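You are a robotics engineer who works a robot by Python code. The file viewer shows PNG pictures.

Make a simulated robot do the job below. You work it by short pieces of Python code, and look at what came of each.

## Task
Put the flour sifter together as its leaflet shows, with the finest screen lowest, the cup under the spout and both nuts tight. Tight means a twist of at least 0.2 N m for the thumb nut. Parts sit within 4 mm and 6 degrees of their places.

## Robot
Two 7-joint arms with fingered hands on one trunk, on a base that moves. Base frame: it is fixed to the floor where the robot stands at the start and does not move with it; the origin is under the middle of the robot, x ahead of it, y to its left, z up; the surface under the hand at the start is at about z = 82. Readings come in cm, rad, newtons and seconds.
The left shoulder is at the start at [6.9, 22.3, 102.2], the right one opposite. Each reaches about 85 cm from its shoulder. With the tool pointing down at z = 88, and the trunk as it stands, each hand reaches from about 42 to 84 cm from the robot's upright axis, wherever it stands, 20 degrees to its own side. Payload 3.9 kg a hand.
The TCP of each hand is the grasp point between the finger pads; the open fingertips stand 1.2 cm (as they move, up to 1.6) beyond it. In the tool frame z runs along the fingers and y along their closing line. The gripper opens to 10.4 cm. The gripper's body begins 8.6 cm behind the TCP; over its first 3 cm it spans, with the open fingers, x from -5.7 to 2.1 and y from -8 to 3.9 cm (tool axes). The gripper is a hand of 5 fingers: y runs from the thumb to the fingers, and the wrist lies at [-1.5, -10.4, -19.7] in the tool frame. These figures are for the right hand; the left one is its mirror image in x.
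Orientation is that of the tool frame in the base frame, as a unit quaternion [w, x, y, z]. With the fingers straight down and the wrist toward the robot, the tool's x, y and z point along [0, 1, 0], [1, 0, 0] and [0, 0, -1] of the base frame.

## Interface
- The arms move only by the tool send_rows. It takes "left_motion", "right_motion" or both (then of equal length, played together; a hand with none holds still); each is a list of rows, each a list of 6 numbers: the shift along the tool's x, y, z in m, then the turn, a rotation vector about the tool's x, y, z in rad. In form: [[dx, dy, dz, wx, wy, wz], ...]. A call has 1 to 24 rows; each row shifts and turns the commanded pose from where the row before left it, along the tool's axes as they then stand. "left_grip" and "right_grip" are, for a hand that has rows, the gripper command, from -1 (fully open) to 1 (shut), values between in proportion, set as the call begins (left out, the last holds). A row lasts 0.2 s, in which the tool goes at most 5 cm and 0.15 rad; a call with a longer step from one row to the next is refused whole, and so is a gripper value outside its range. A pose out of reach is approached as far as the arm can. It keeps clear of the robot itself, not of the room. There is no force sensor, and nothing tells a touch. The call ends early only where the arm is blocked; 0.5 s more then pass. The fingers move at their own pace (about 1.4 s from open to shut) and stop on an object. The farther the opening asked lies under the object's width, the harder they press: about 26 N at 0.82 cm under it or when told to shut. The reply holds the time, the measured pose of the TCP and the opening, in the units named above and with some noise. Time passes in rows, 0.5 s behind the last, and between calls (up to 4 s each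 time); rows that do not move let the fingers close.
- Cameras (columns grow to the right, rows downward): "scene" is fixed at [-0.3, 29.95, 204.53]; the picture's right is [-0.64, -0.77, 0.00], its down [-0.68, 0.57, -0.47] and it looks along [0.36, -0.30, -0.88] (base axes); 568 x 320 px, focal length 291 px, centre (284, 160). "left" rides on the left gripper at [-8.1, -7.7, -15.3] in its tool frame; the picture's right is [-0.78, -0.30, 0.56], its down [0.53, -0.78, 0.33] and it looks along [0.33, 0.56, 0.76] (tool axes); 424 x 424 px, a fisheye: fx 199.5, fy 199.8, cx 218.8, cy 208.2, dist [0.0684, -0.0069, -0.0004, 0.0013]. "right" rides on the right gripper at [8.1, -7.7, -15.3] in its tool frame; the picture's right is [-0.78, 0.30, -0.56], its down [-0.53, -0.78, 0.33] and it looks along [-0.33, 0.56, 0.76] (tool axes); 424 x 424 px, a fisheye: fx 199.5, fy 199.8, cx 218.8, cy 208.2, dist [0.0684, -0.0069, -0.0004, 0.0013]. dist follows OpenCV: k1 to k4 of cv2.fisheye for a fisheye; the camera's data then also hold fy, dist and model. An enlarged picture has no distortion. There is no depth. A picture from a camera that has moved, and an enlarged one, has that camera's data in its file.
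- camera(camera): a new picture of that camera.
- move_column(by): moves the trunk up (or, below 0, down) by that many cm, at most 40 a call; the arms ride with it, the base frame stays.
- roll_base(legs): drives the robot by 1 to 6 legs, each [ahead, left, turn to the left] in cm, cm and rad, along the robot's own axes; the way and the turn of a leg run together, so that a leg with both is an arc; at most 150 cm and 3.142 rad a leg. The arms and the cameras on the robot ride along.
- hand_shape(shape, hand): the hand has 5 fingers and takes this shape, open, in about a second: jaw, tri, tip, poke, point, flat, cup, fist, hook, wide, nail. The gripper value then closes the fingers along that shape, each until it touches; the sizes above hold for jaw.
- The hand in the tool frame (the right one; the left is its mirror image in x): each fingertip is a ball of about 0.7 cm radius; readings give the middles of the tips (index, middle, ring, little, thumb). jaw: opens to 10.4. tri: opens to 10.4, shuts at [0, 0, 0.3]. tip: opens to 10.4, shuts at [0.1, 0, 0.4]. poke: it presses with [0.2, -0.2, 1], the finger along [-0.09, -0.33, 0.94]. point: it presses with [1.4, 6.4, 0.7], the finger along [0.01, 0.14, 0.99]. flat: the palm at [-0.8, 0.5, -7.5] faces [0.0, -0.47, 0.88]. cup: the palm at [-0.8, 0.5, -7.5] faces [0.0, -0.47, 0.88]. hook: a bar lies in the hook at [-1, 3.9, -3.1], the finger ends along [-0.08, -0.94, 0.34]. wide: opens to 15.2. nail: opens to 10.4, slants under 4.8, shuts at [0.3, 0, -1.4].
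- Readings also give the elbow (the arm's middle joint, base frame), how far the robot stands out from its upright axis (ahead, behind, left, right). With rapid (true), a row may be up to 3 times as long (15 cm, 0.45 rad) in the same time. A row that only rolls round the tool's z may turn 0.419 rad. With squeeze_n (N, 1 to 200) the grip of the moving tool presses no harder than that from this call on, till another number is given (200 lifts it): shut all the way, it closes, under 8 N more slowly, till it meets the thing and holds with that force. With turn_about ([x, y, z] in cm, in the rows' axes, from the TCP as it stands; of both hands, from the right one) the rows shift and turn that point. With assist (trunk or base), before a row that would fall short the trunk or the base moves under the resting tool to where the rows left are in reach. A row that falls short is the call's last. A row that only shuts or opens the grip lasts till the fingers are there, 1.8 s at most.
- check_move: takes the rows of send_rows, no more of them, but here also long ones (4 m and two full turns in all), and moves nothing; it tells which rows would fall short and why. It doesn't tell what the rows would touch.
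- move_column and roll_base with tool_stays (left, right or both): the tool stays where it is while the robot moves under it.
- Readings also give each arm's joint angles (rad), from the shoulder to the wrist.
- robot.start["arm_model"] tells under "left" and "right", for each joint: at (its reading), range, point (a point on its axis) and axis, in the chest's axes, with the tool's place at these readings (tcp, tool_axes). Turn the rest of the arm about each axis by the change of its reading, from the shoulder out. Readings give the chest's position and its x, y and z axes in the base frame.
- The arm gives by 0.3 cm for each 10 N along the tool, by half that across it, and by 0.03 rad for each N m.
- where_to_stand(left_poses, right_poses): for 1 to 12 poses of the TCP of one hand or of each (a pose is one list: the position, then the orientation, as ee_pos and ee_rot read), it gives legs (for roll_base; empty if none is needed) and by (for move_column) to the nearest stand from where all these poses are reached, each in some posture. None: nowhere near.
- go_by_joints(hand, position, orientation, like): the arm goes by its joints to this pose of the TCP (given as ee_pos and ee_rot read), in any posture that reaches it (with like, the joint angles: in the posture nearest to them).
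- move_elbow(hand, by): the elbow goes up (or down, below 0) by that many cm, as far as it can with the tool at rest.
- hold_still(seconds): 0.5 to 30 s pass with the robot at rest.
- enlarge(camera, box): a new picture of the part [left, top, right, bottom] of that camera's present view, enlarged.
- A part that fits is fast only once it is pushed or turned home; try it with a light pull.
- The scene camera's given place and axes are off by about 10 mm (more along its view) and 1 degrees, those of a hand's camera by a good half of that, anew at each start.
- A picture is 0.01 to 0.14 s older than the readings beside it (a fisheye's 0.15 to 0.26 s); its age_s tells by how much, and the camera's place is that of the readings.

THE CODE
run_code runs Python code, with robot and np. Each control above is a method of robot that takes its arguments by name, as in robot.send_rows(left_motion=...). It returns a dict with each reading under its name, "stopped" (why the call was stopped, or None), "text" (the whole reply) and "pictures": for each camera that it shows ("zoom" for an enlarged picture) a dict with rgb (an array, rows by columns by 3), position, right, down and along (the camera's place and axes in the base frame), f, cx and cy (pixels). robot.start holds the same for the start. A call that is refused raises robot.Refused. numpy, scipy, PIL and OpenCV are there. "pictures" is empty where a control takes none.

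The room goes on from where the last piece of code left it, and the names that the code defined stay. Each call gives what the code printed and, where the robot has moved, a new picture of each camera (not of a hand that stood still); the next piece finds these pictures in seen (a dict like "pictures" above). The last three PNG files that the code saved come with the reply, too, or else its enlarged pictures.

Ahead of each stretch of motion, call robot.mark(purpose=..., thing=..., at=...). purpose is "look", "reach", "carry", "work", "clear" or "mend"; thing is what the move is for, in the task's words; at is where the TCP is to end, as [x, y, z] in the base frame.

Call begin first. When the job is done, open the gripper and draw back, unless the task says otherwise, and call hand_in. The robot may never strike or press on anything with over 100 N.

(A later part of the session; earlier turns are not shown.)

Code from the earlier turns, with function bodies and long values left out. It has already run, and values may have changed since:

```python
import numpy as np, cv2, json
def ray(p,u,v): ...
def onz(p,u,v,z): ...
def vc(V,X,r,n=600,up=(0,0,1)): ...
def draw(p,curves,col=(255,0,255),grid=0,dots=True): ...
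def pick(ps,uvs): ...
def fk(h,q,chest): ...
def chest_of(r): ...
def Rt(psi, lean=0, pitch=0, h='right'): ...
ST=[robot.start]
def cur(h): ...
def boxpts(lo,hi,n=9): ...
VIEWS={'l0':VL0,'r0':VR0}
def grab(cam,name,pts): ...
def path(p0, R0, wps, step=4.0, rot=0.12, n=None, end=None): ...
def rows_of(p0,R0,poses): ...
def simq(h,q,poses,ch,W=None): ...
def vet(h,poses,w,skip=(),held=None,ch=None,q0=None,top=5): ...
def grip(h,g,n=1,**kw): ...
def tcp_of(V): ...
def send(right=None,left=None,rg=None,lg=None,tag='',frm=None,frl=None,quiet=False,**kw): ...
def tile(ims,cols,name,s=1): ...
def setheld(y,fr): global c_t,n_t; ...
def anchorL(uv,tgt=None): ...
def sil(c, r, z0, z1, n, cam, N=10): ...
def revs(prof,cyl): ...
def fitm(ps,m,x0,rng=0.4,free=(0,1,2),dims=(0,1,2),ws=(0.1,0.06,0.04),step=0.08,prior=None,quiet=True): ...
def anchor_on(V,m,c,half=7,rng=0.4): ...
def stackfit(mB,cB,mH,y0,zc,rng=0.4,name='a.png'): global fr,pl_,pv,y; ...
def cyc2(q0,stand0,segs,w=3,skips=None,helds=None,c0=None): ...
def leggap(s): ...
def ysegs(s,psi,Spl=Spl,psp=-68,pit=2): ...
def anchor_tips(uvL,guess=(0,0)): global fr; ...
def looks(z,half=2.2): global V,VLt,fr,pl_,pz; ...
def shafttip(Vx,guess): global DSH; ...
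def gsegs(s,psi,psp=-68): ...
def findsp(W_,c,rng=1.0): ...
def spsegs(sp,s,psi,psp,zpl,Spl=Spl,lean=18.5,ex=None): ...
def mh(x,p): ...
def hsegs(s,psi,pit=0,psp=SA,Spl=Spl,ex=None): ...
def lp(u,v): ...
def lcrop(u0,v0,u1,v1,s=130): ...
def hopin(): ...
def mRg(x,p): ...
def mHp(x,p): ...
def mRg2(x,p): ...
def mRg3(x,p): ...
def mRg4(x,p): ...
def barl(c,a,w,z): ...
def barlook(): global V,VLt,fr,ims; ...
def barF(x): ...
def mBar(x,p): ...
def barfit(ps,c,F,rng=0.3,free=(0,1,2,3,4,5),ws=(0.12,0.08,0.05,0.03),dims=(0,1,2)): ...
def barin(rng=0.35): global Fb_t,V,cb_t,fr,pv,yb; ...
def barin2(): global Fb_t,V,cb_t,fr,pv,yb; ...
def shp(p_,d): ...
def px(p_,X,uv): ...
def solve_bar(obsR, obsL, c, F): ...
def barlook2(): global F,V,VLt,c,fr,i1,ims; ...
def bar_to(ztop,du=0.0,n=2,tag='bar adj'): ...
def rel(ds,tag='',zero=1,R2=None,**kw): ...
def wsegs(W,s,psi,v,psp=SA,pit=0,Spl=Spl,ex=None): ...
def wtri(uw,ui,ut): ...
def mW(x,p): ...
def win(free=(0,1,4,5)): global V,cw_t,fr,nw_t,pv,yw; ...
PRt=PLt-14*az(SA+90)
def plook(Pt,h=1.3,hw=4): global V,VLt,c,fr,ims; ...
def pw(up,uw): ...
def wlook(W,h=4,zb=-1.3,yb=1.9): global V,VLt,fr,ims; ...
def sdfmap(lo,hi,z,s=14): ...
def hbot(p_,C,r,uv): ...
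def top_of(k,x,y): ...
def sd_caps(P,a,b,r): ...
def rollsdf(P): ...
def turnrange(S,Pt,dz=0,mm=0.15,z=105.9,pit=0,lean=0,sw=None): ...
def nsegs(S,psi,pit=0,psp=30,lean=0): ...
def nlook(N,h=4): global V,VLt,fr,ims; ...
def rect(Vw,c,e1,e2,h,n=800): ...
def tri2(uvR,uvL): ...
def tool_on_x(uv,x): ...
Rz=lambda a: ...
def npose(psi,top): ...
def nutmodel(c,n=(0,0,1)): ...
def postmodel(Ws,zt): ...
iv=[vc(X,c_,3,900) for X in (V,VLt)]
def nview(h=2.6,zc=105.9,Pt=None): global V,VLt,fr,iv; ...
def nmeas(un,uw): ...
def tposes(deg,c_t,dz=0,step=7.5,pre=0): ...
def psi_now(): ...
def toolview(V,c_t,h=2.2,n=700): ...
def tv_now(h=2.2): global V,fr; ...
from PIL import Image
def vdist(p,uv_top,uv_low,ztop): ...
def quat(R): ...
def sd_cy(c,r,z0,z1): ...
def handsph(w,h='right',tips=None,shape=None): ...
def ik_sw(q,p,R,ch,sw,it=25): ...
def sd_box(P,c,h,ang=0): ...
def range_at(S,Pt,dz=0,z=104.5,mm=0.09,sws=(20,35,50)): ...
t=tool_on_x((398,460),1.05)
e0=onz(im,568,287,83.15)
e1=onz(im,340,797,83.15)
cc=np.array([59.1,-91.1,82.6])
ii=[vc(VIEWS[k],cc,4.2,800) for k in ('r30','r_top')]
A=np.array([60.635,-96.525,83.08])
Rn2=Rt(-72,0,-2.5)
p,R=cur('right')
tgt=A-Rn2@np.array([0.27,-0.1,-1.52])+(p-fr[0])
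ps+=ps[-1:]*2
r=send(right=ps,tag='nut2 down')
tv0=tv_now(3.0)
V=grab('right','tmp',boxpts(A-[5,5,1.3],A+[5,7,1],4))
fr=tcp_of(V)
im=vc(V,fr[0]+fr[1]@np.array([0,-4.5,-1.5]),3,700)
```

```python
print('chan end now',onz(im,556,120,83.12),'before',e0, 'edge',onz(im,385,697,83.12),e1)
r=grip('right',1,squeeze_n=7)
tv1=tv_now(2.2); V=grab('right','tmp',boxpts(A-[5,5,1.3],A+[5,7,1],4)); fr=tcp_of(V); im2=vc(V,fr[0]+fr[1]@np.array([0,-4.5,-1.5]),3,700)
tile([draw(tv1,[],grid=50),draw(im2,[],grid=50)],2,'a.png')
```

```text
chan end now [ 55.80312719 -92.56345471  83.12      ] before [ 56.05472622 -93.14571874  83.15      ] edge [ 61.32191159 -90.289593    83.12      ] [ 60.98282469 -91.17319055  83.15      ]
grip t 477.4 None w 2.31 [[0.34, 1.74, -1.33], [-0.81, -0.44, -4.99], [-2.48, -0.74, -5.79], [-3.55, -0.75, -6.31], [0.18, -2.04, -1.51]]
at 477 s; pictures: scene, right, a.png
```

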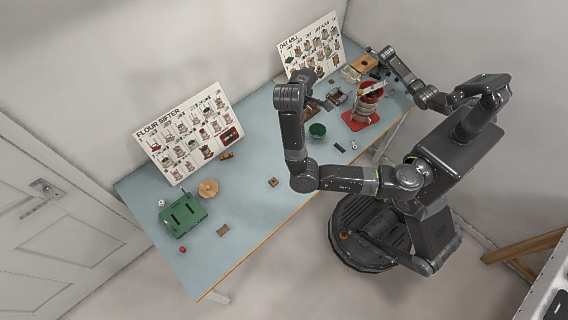

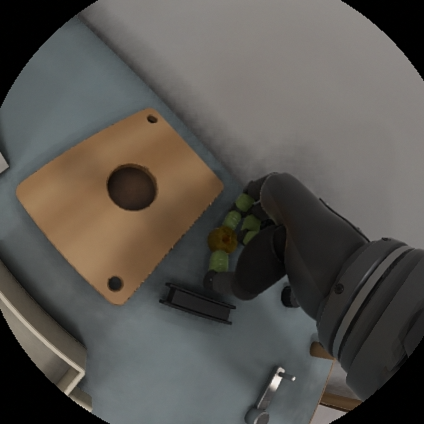

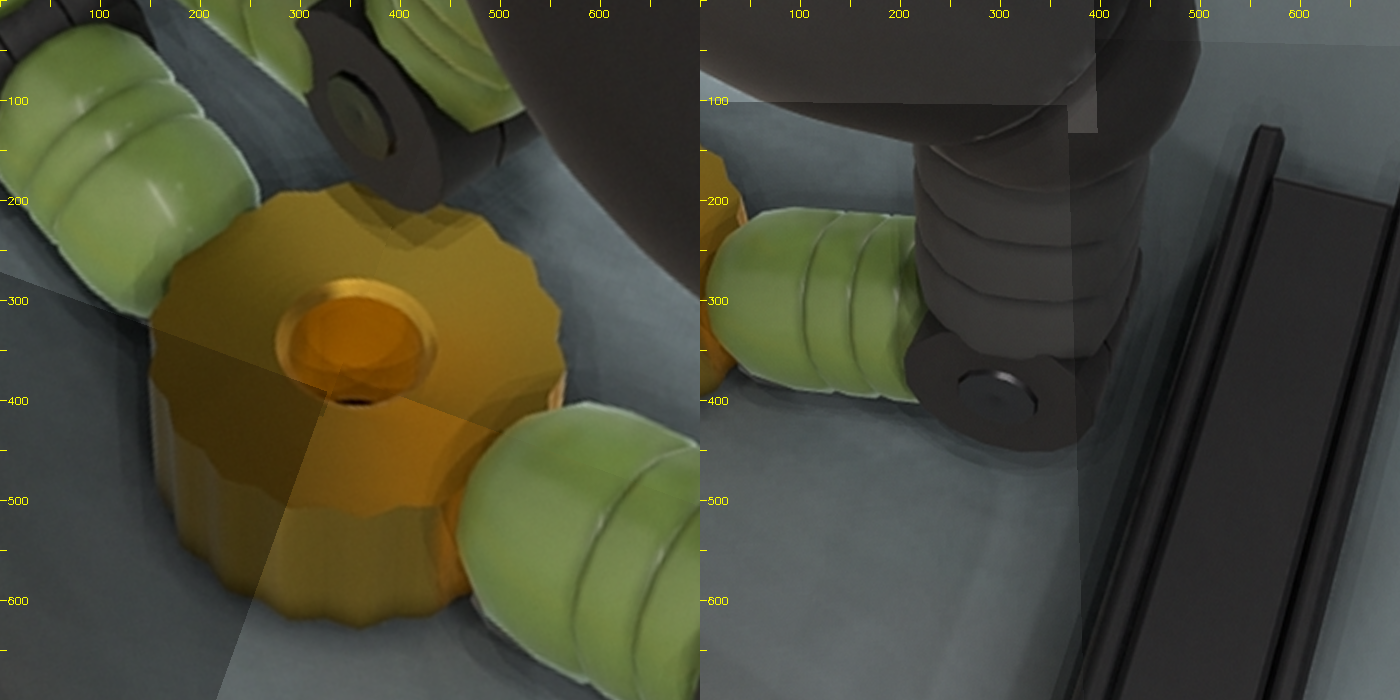

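```python
robot.mark(purpose='carry',thing='thumb nut',at=[float(PRt[0]),float(PRt[1]),106.0])
r=rel([[0,0,0.5],[0,0,1.1],[0,0,1.8],[0,0,2.6],[0,0.1,3.4]],'nut2 lift',zero=2)
tv2=tv_now(2.2); tile([draw(tv1,[],grid=50),draw(tv2,[],grid=50)],2,'a.png')
p,R=cur('right'); cw_t=np.array([0.3,-0.22,-1.62])
def npose2(psi,top): Rr=Rz(psi+72)@Rn2; return (np.array(top,float)-Rr@cw_t,Rr)
for pe in (80,95,110):
    wps=[(p+[0,0.3,3],Rn2),npose2(-55,[60,-93,99]),npose2(0,[54,-83,110]),npose2(pe-30,np.r_[PRt[:2]+[3,-3],111]),npose2(pe,np.r_[PRt[:2],108.9]),npose2(pe,np.r_[PRt[:2],107]),npose2(pe-50,np.r_[PRt[:2],106.3]),npose2(pe-100,np.r_[PRt[:2],106.1])]
    c=robot.check_move(right_motion=rows_of(p,R,wps).tolist()); print(pe,c['text'][:400])
```

```text
t 479.0 stopped None base [1.54, -49.07, 0.003] chest [-0.19, -48.99, 118.76]
  right [60.44, -96.63, 85.0] [-0.021, 0.988, 0.155, -0.003] w 2.01 q [0.83, 0.42, -0.15, 1.05, -0.14, -1.57, 1.09] elb [26.04, -84.18, 98.88] sw 23
  err right [-0.13  0.03  0.1 ] [0. 0. 0.]
[[0.16, 1.87, -1.37], [-0.85, -0.18, -5.94], [-2.55, -0.48, -6.57], [-3.7, -0.52, -7.1], [0.27, -1.89, -1.51]]
80 every row is in reach
right fingertips at the last pose, as now bent (base frame): [[44.9, -70.4, 105.9], [42.8, -70.7, 110.5], [42.0, -72.2, 111.3], [41.6, -73.3, 111.7], [41.4, -69.0, 106.2]]
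95 every row is in reach
right fingertips at the last pose, as now bent (base frame): [[45.0, -69.8, 105.9], [43.1, -70.7, 110.5], [42.7, -72.4, 111.3], [42.6, -73.6, 111.8], [41.3, -69.4, 106.2]]
110 every row is in reach
right fingertips at the last pose, as now bent (base frame): [[45.0, -69.3, 105.9], [43.4, -70.6, 110.5], [43.4, -72.4, 111.3], [43.7, -73.5, 111.8], [41.4, -69.9, 106.2]]
at 479 s; pictures: scene, right, a.png
```

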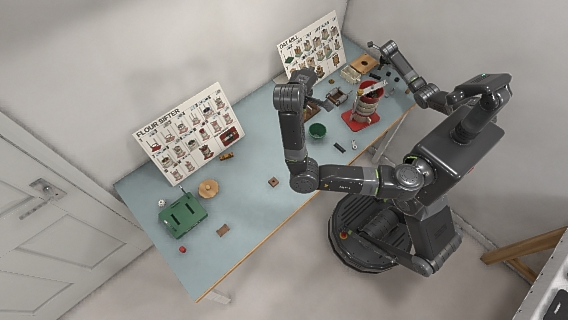

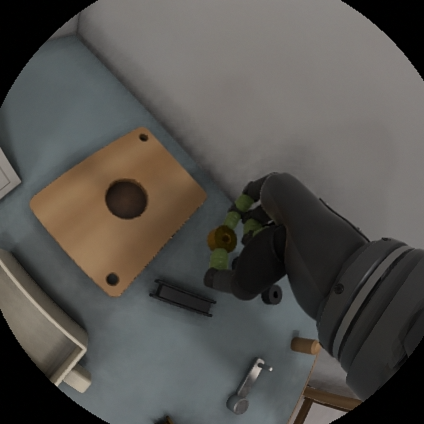

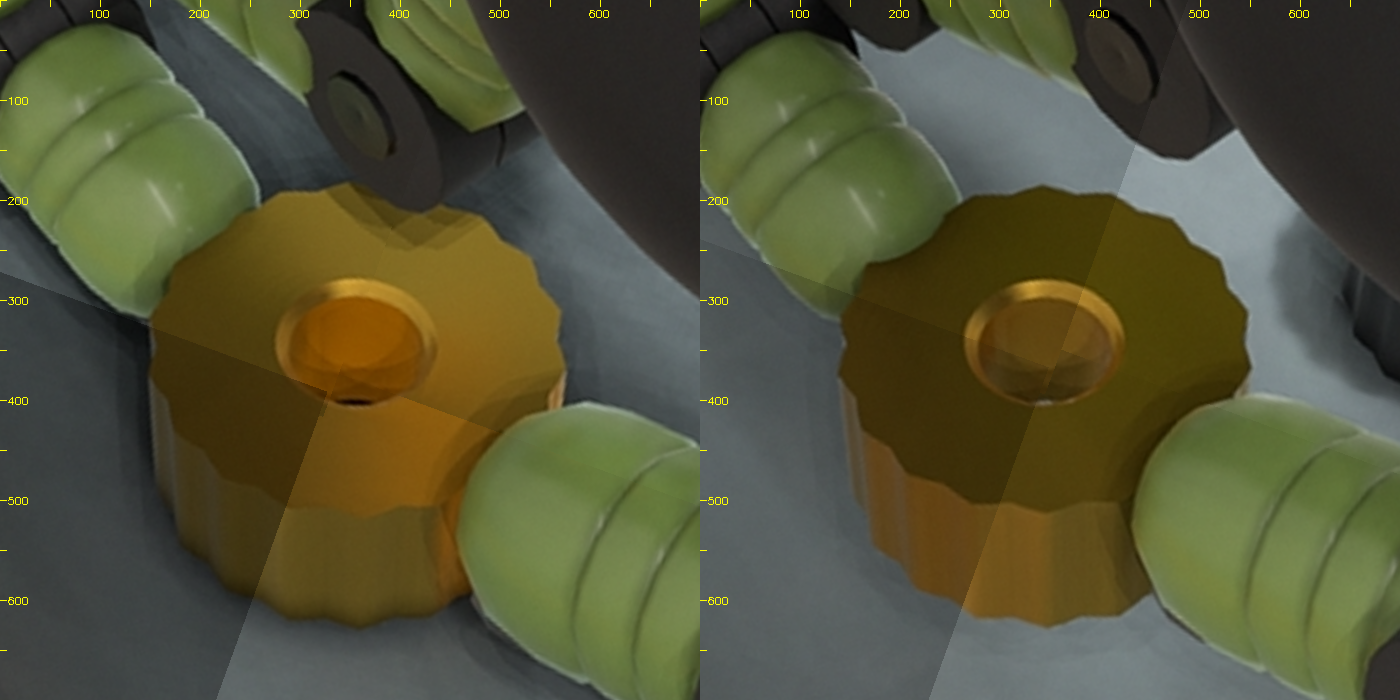

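```python
p,R=cur('right'); pe=100
wps=[npose2(-60,(p+R@cw_t)+[0,0.8,4.5]),npose2(-25,[59,-91,101]),npose2(20,[54,-82,110]),npose2(pe-25,np.r_[PRt[:2]+[2.5,-2.5],110.8]),npose2(pe,np.r_[PRt[:2],109.0])]
ps=path(p,R,wps,n=22); print(len(ps))
q=vet('right',ps,2.1,top=7,skip=('table',))
if len(ps)<=24:
    r=send(right=ps,tag='nut2 over post'); r=rel([[0,0,0]],'settle',zero=1); print(r["right joints allow a turn about the tool's z of"],psi_now())
    T0=PRt.copy(); nview(h=3.2,zc=106.8)
```

```text
23
  rows 23 margin -0.26 (row 22 j6) dq 0.13 q [0.99, 0.39, -0.15, 1.71, 1.49, -2.27, -0.76] sw 20 elb [30.0, -83.0, 103.0] [(1.7, 'postR', 'index', 22), (1.8, 'wallR', 'little', 0), (3.2, 'bar', 'index', 22), (4.0, 'shaft', 'ring', 22), (4.2, 'hopper', 'index', 22), (4.3, 'chan2', 'thumb', 0), (4.4, 'lid', 'index', 0)]
t 483.9 stopped None base [1.54, -49.07, 0.003] chest [-0.2, -49.04, 118.86]
  right [43.35, -69.38, 107.39] [0.002, -0.088, 0.996, -0.021] w 2.02 q [1.21, 0.79, -0.7, 1.71, 1.85, -1.8, -0.8] elb [25.97, -93.79, 110.85] sw 55
  err right [ 0.01 -0.02  0.02] [ 0.08 -0.    0.1 ]
t 484.4 stopped None base [1.54, -49.07, 0.003] chest [-0.2, -49.04, 118.86]
  right [43.36, -69.37, 107.4] [0.001, -0.088, 0.996, -0.021] w 2.02 q [1.21, 0.79, -0.7, 1.71, 1.85, -1.8, -0.8] elb [25.97, -93.79, 110.85] sw 55
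  err right [0.01 0.01 0.01] [-0.01  0.11 -0.  ]
[[0.19, 1.73, -1.31], [-0.85, -0.18, -5.94], [-2.49, -0.4, -6.48], [-3.7, -0.52, -7.1], [0.27, -1.89, -1.51]]
[4.014, -2.269] 100.10038548700389
at 484 s; pictures: scene, right, a.png
```

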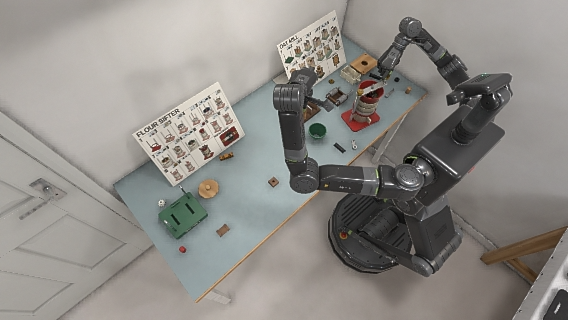

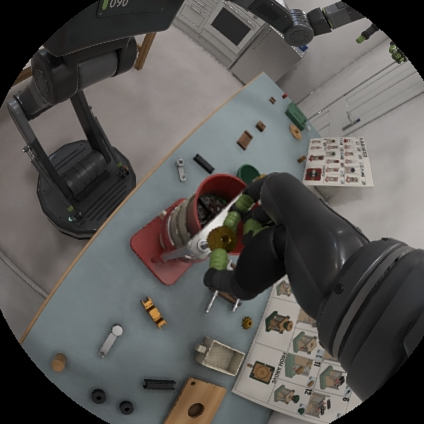

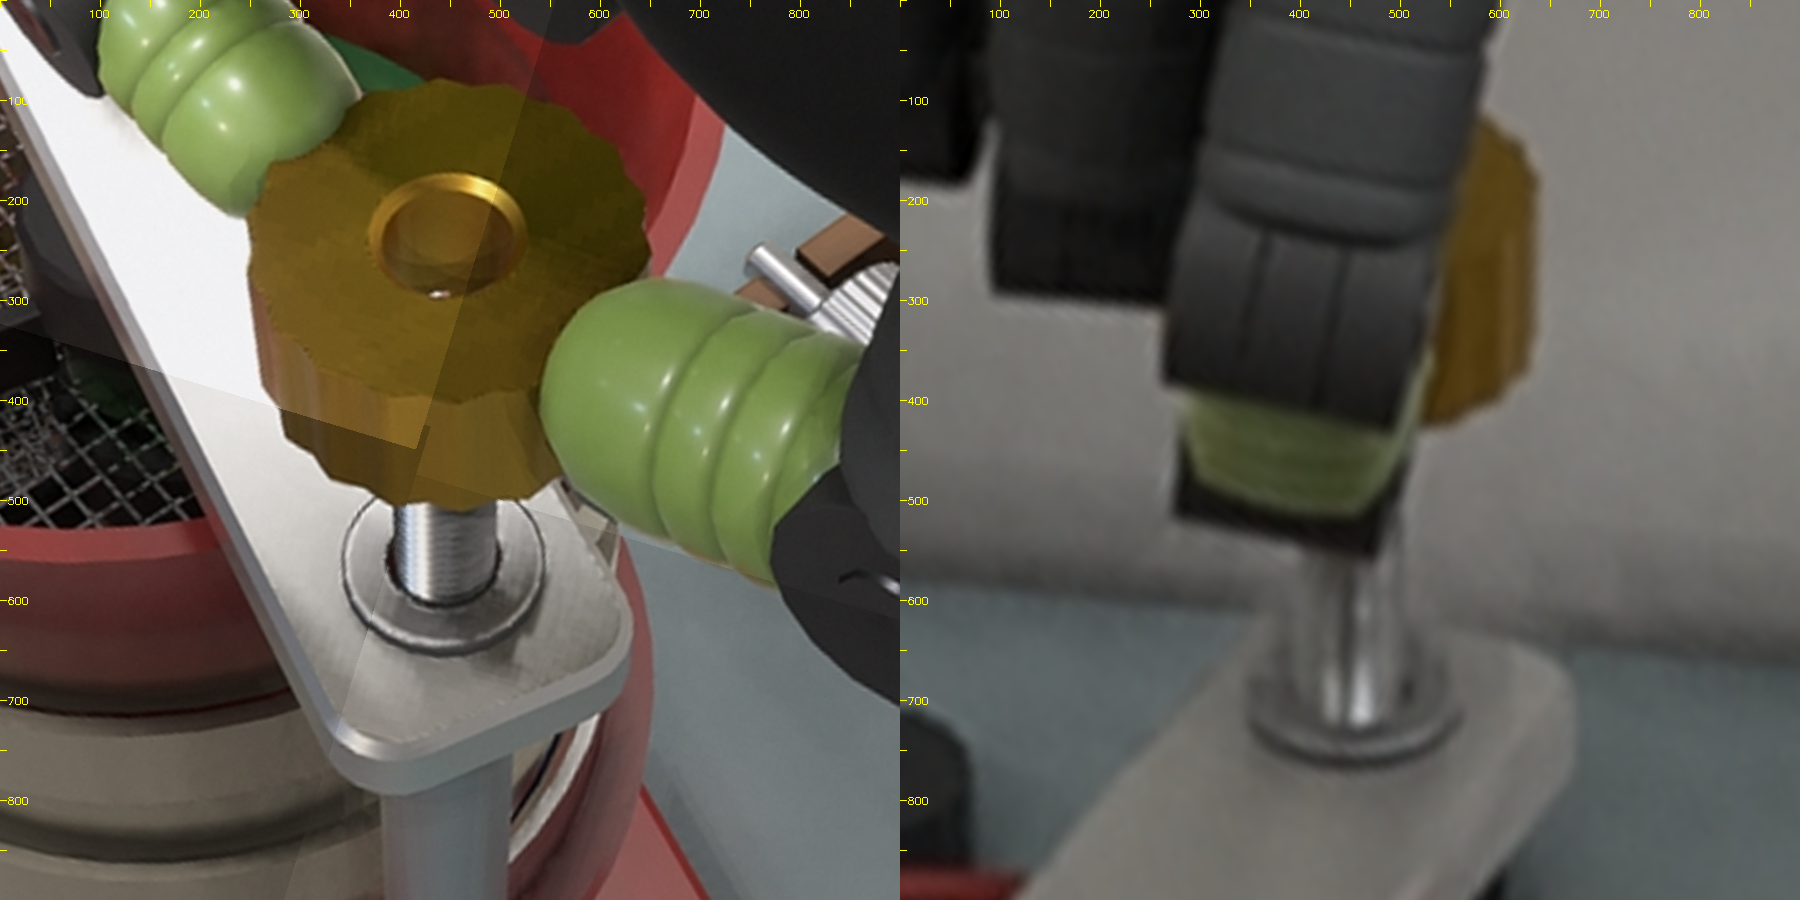

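```python
Ws=pick(iv,[(443,563),(453,705)]); o,d=ray(iv[0],448,235); s=((Ws-o)[:2]@d[:2])/(d[:2]@d[:2]); print('nut top if on axis',o+s*d,'in tool',(o+s*d-fr[0])@fr[1])
r=rel([[0,0,-0.45],[0,0,-0.85],[0,0,-1.05]],'nut2 near tip',zero=2)
nview(h=2.6,zc=106.3)
```

```text
[ 43.08 -69.35 104.8 ] [0.08 0.08]
nut top if on axis [ 43.16594907 -69.41668847 109.1314419 ] in tool [ 0.29045904 -0.20375644 -1.57185824]
t 485.5 stopped None base [1.54, -49.07, 0.003] chest [-0.2, -49.04, 118.86]
  right [43.25, -69.43, 106.47] [0.001, -0.088, 0.996, -0.021] w 2.02 q [1.18, 0.79, -0.7, 1.72, 1.84, -1.78, -0.82] elb [25.9, -94.18, 110.41] sw 55
  err right [-0.11 -0.06  0.12] [0. 0. 0.]
[[0.19, 1.73, -1.31], [-0.85, -0.18, -5.94], [-2.49, -0.4, -6.48], [-3.7, -0.52, -7.1], [0.27, -1.89, -1.51]]
at 486 s; pictures: scene, right, a.png
```

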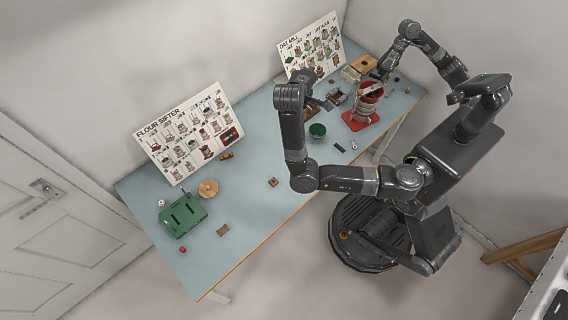

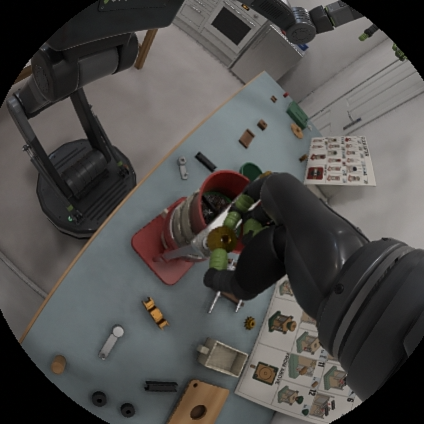

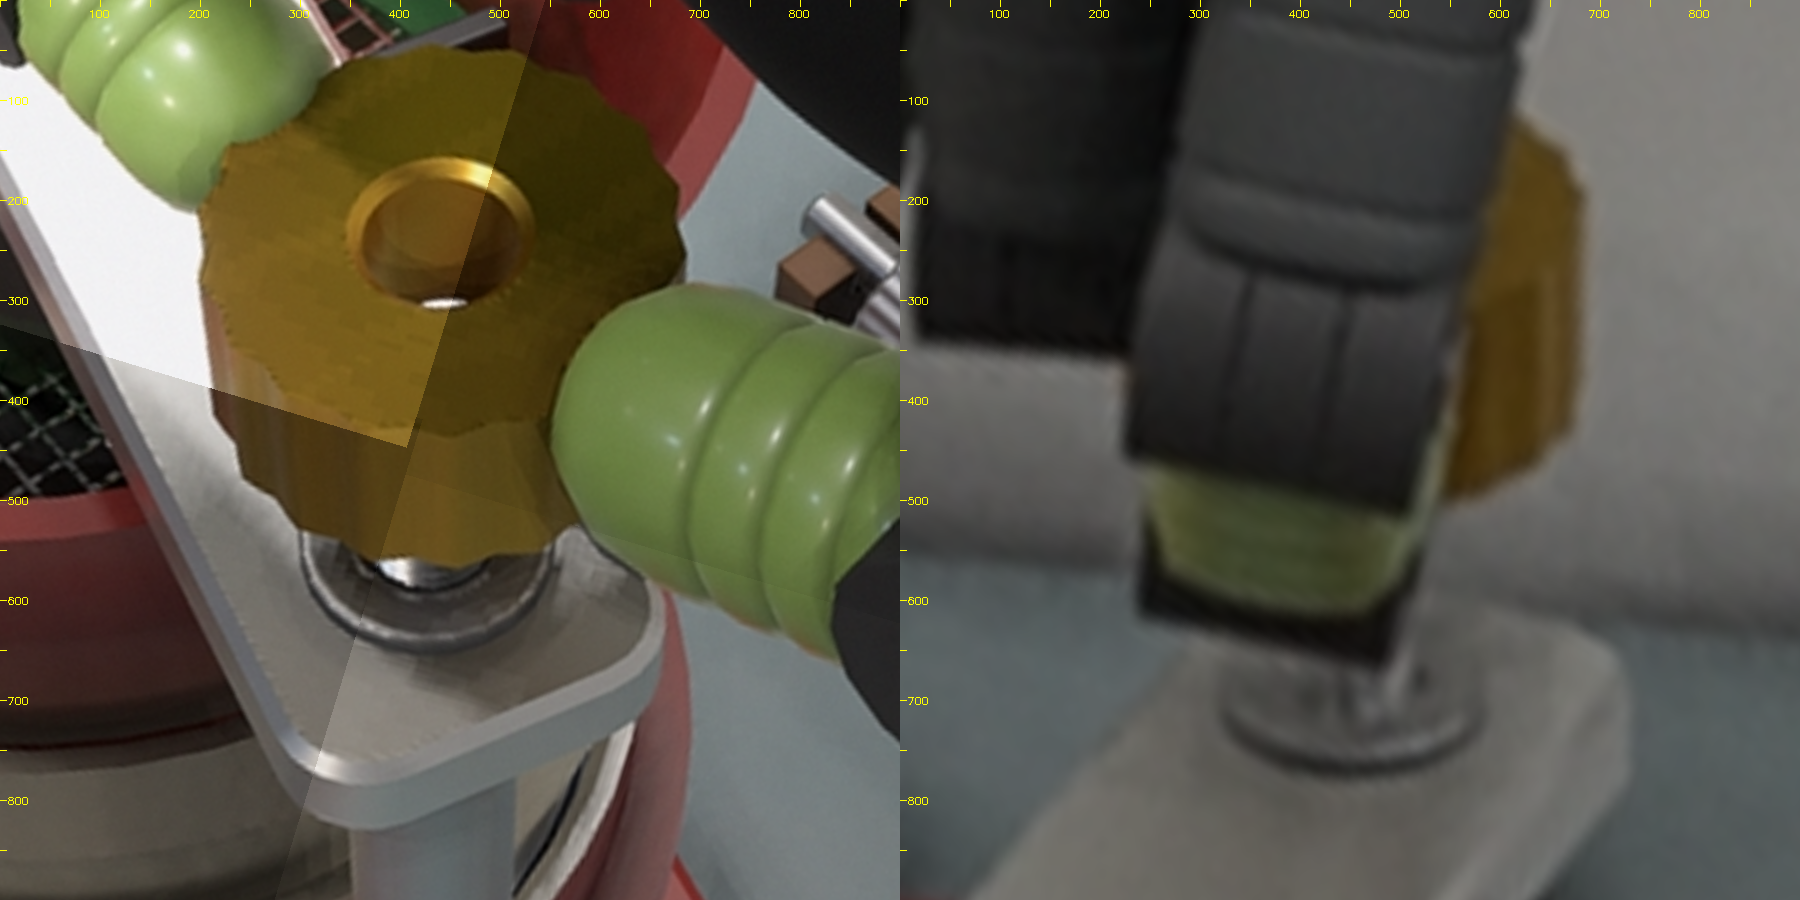

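```python
M=np.array([iv[0]['right'][:2],iv[1]['right'][:2]]); d=np.linalg.solve(M,[0.06,0.01]); print(d)
dd=np.r_[-d*0.8,0]
r=rel([dd+[0,0,-0.15],dd+[0,0,-0.4],dd+[0,0,-0.65]],'nut2 on tip',zero=2)
nview(h=2.6,zc=106.3)
```

```text
[ 0.00972267 -0.08684764]
t 486.7 stopped None base [1.54, -49.07, 0.003] chest [-0.2, -49.04, 118.86]
  right [43.33, -69.25, 105.88] [0.001, -0.088, 0.996, -0.021] w 2.02 q [1.17, 0.79, -0.7, 1.73, 1.83, -1.77, -0.82] elb [25.47, -93.89, 110.15] sw 56
  err right [0.09 0.11 0.06] [0. 0. 0.]
[[0.19, 1.73, -1.31], [-0.85, -0.18, -5.94], [-2.49, -0.4, -6.48], [-3.7, -0.52, -7.1], [0.27, -1.89, -1.51]]
at 487 s; pictures: scene, right, a.png
```

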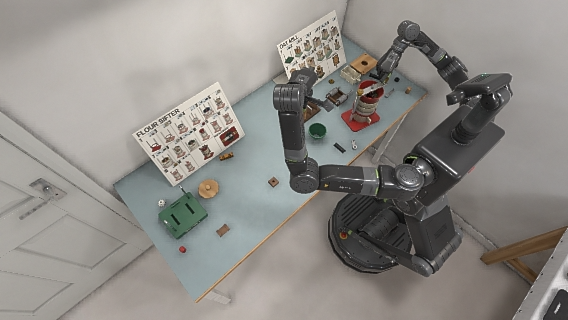

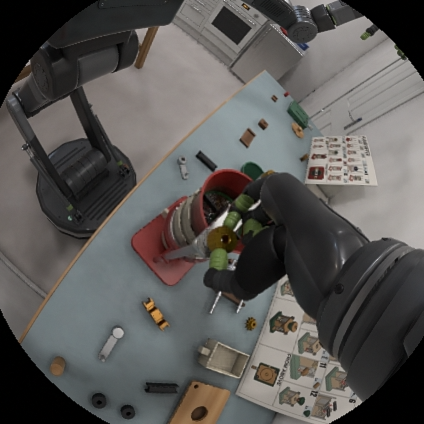

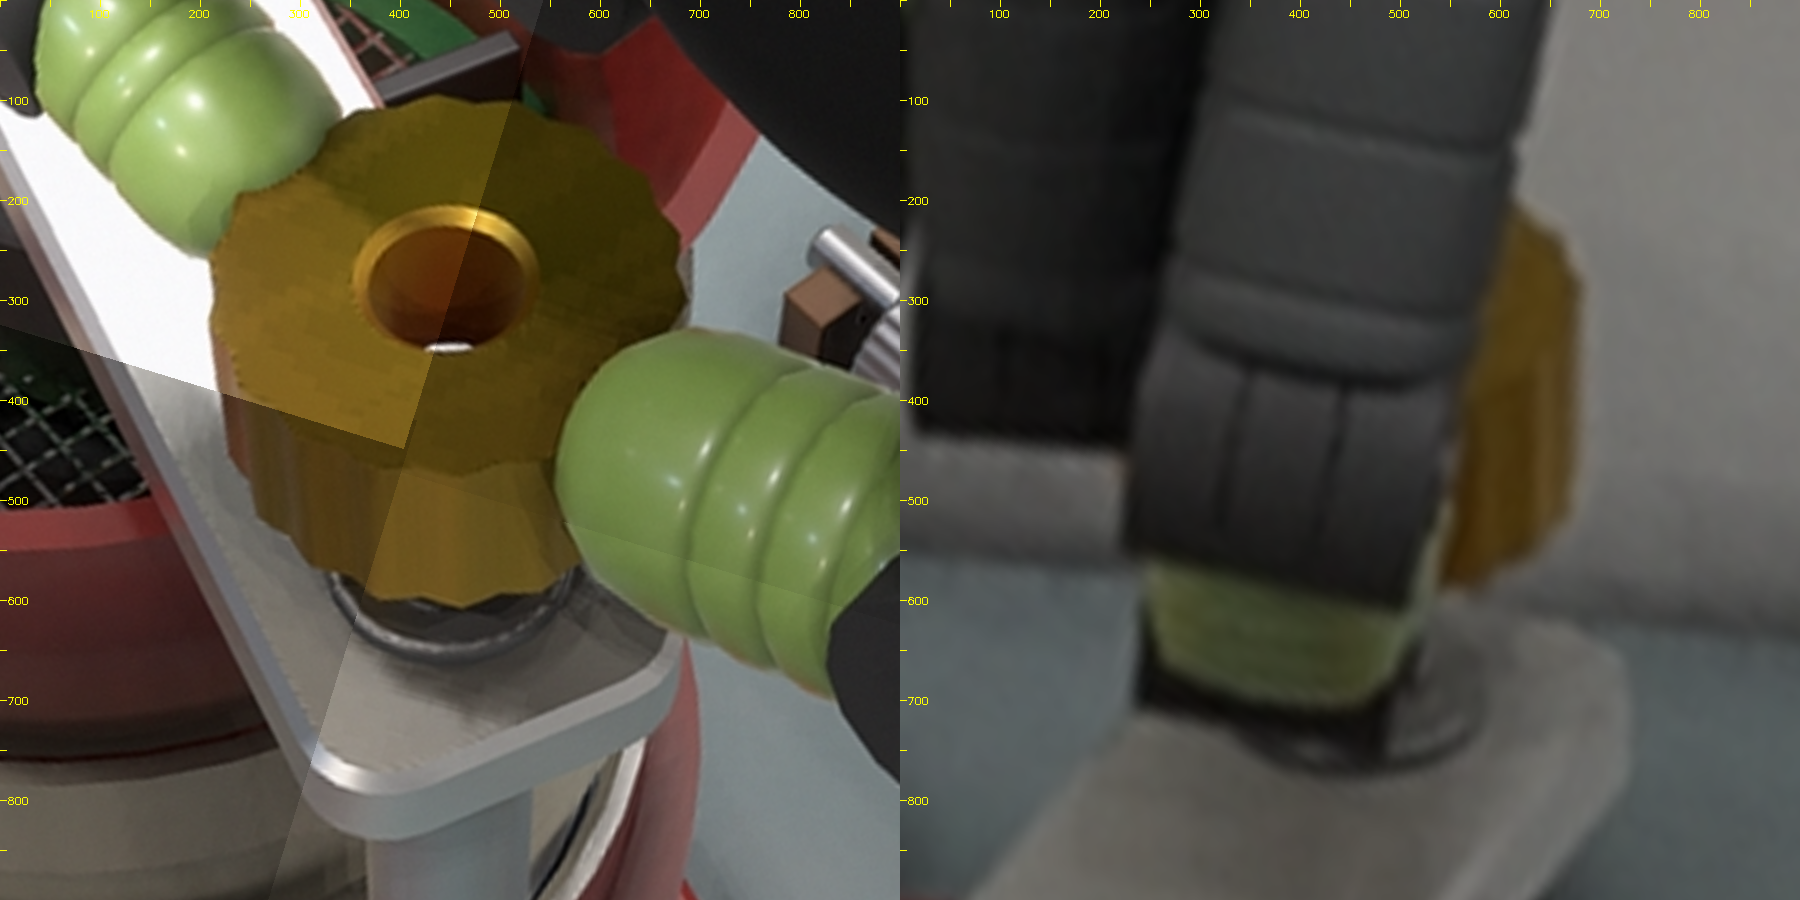

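```python
robot.mark(purpose='work',thing='thumb nut',at=[float(PRt[0]),float(PRt[1]),104.4])
cn=np.array([0.28,-0.2,-1.6]); tv0=toolview(V,cn)
ps=tposes(55,cn,dz=-0.5,step=6); ps+=ps[-1:]*2
q=vet('right',ps,2.1,top=5,skip=('bar','postR','hopper'))
r=send(right=ps,tag='nut2 start'); print(r['right_fingertips'],psi_now(),r["right joints allow a turn about the tool's z of"])
nview(h=2.6,zc=106.3)
tv1=toolview(V,cn); tile([draw(tv0,[],grid=50),draw(tv1,[],grid=50)],2,'b.png')
```

```text
rows 13 margin 0.26 (row 0 j6) dq 0.11 q [1.08, 0.99, -0.69, 2.08, 1.44, -1.49, 0.15] sw 63 elb [21.0, -98.0, 111.0] [(0.6, 'wallR', 'elbow', 10), (2.9, 'shaft', 'ring', 0), (6.2, 'sp1', 'index', 4), (6.6, 'ring1', 'index', 8), (8.4, 'nutL', 'ring', 0)]
t 489.3 stopped None base [1.55, -49.07, 0.003] chest [-0.22, -49.06, 118.81]
  right [43.33, -69.65, 105.44] [-0.011, 0.383, 0.924, -0.018] w 2.03 q [1.1, 0.99, -0.7, 2.09, 1.44, -1.48, 0.16] elb [20.92, -98.15, 111.01] sw 63
  err right [-0.04 -0.12  0.06] [ 0.21  0.18 -0.13]
[[0.31, 1.68, -1.29], [-0.85, -0.18, -5.94], [-2.49, -0.4, -6.48], [-3.7, -0.52, -7.1], [0.28, -1.96, -1.53]] 44.97958167053285 [2.967, -3.142]
at 489 s; pictures: scene, right, a.png, b.png
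```

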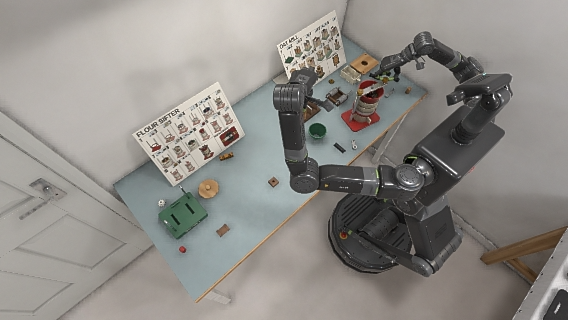

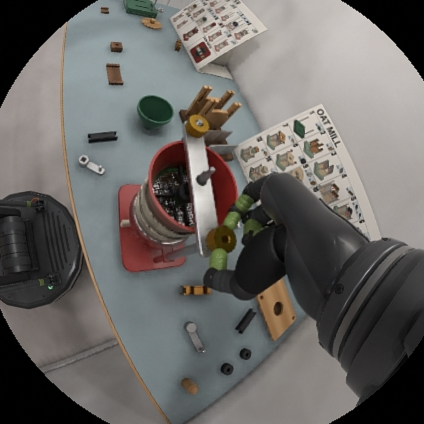

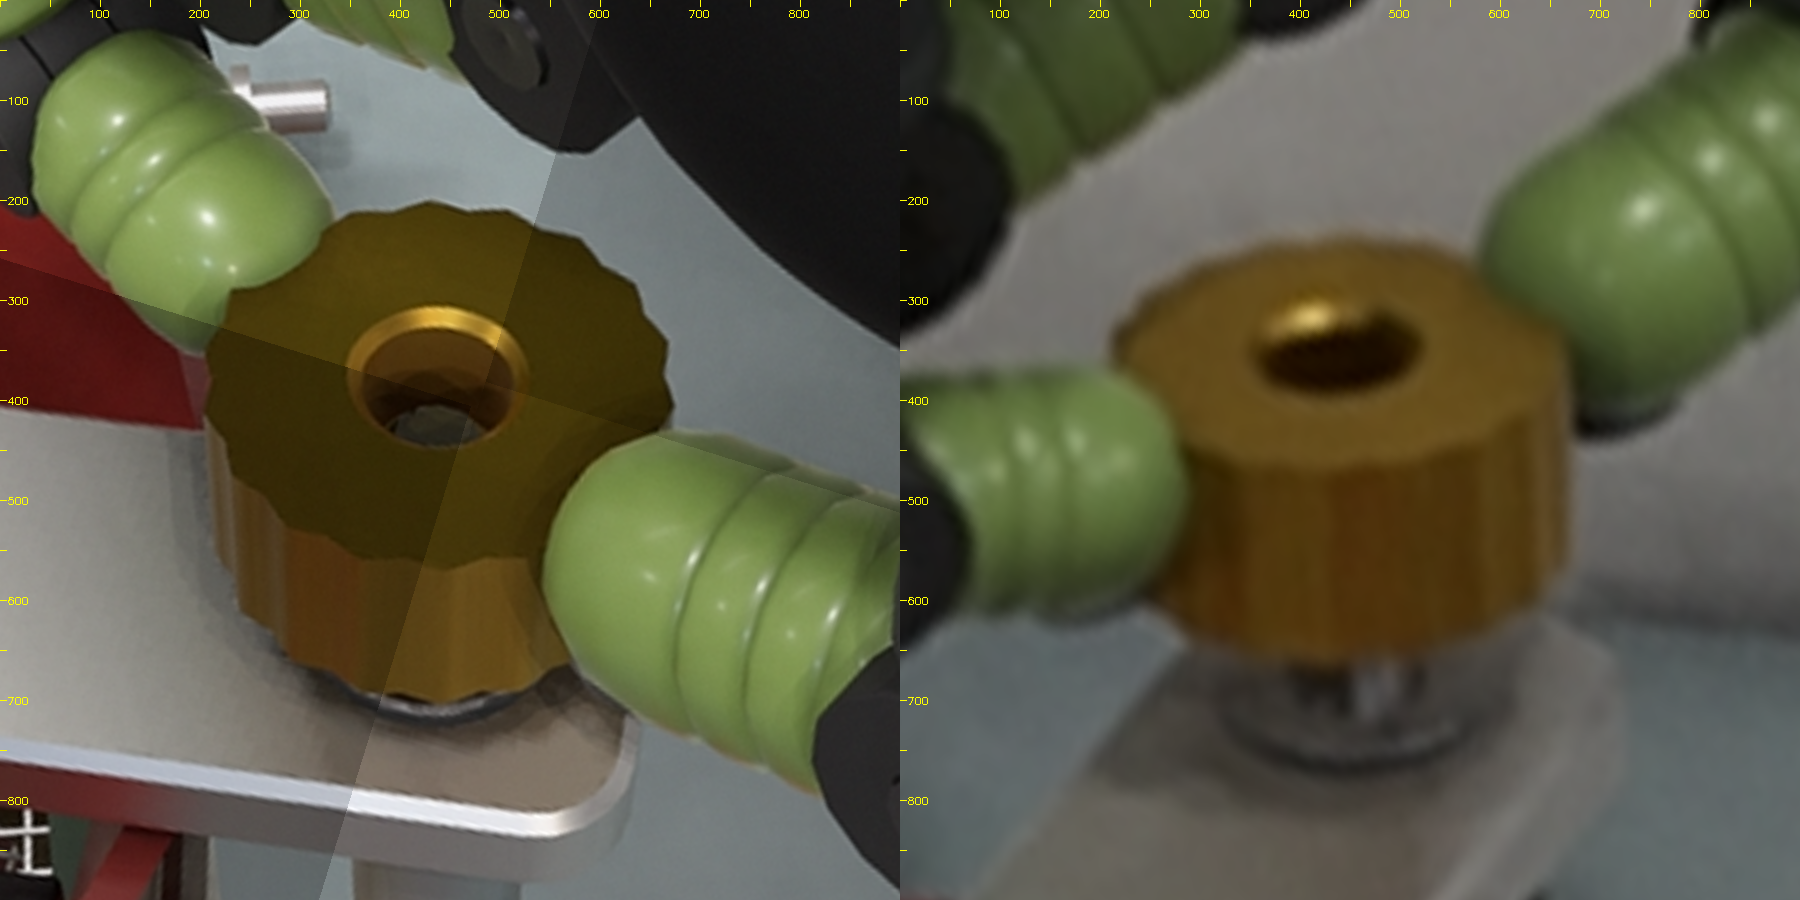

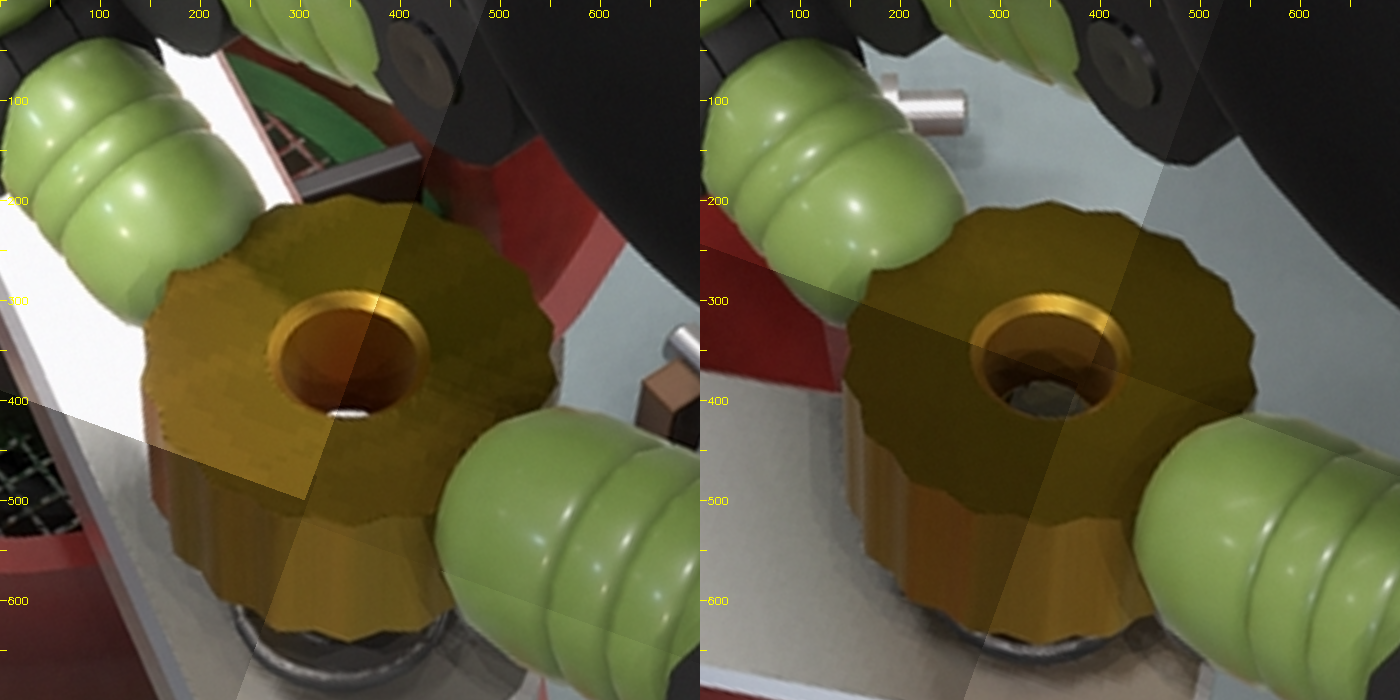

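```python
ps=tposes(60,cn,dz=-1.0,step=6); ch=chest_of(ST[0]); Q=simq('right',ST[0]['right_joint angles'],ps,ch)
for q in Q[::2]: print(np.round(q,2),np.round(fk('right',q,ch)[2][3],1))
print(ST[0]['stands out'])
s=robot.enlarge(camera='scene',box=[400,15,530,125])['pictures']['zoom']; Image.fromarray(s['rgb']).resize((1300,1100),Image.LANCZOS).save('a.png')
```

```text
[ 1.1   1.   -0.7   2.1   1.42 -1.48  0.21] [ 20.6 -98.1 111.1]
[ 1.1   1.   -0.73  2.16  1.29 -1.52  0.46] [ 20.7 -98.1 111.2]
[ 1.12  0.98 -0.76  2.21  1.18 -1.6   0.71] [ 21.3 -97.7 111.2]
[ 1.14  0.94 -0.79  2.25  1.07 -1.71  0.94] [ 22.4 -96.8 111.1]
[ 1.17  0.88 -0.83  2.26  0.99 -1.85  1.15] [ 23.9 -95.7 110.9]
[ 1.18  0.84 -0.86  2.26  0.94 -1.96  1.31] [ 25.1 -94.6 110.7]
[49.1, 36.6, 52.9, 56.9]
at 489 s; pictures: a.png
```

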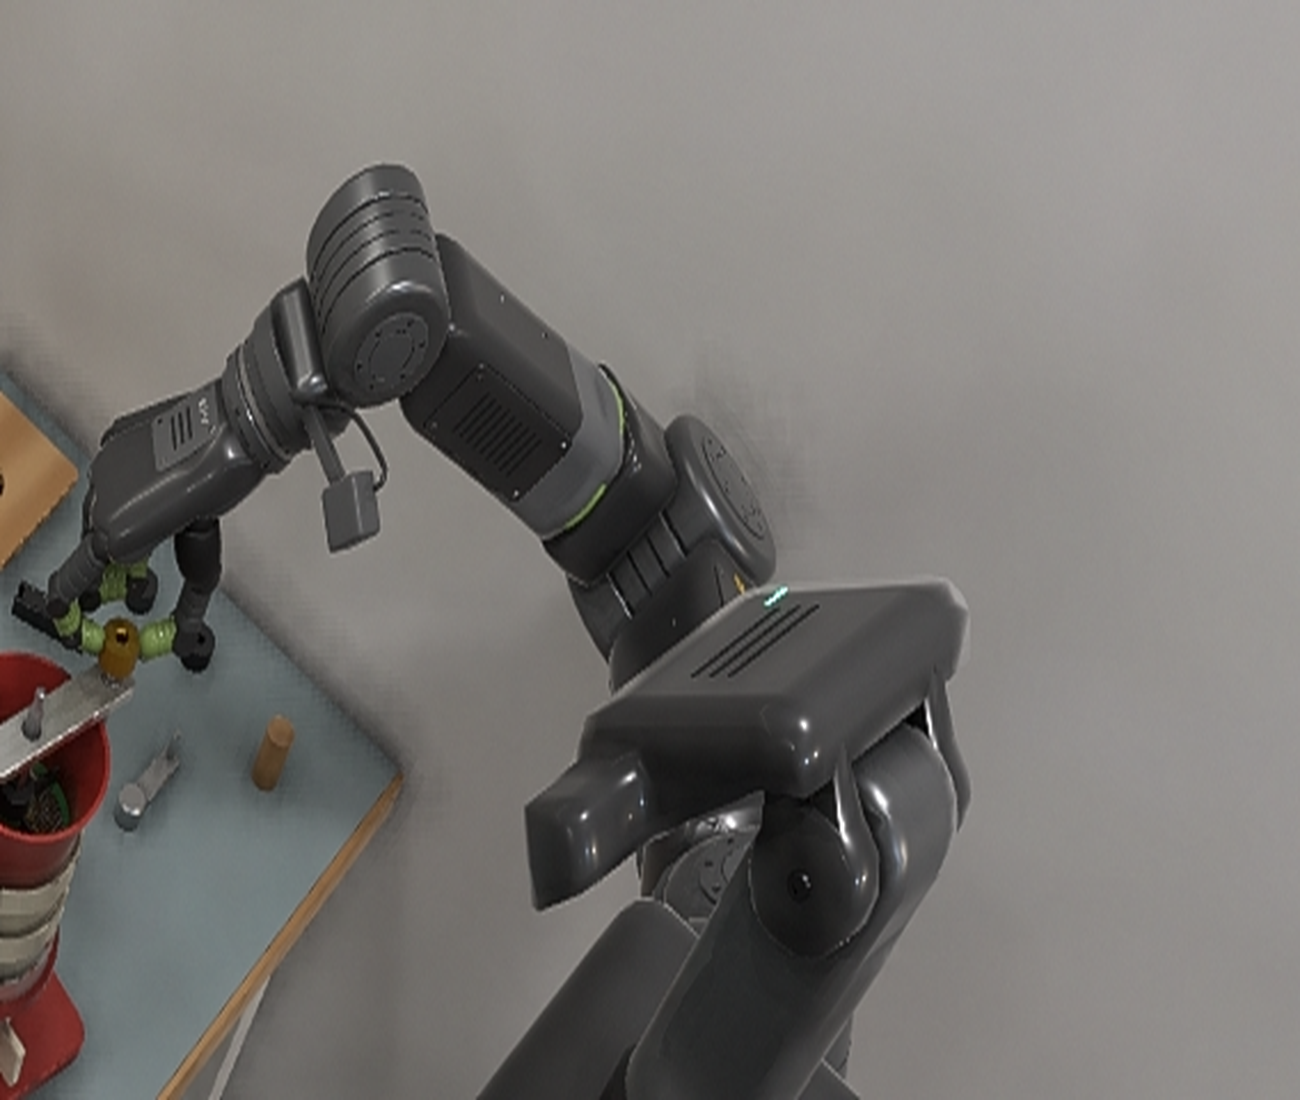

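```python
ps=tposes(25,cn,dz=-0.62,step=4); ps+=ps[-1:]*2
r=send(right=ps,tag='nut2 run'); print(r['right_fingertips'],psi_now(),r['stands out'])
nview(h=2.6,zc=106.0)
tv0=tv1; tv1=toolview(V,cn); tile([draw(tv0,[],grid=50),draw(tv1,[],grid=50)],2,'b.png')
```

```text
t 491.4 stopped None base [1.54, -49.07, 0.003] chest [-0.46, -49.03, 118.76]
  right [43.25, -69.73, 104.84] [-0.012, 0.573, 0.82, -0.011] w 2.04 q [1.11, 0.98, -0.75, 2.22, 1.18, -1.58, 0.67] elb [21.3, -98.13, 110.95] sw 65
  err right [-0.01  0.03  0.02] [ 0.22 -0.52  0.14]
[[0.27, 1.67, -1.4], [-0.85, -0.18, -5.94], [-2.49, -0.4, -6.48], [-3.7, -0.52, -7.1], [0.33, -2.03, -1.4]] 20.11623744995442 [49.0, 36.6, 53.0, 56.4]
at 491 s; pictures: scene, right, a.png, b.png
```

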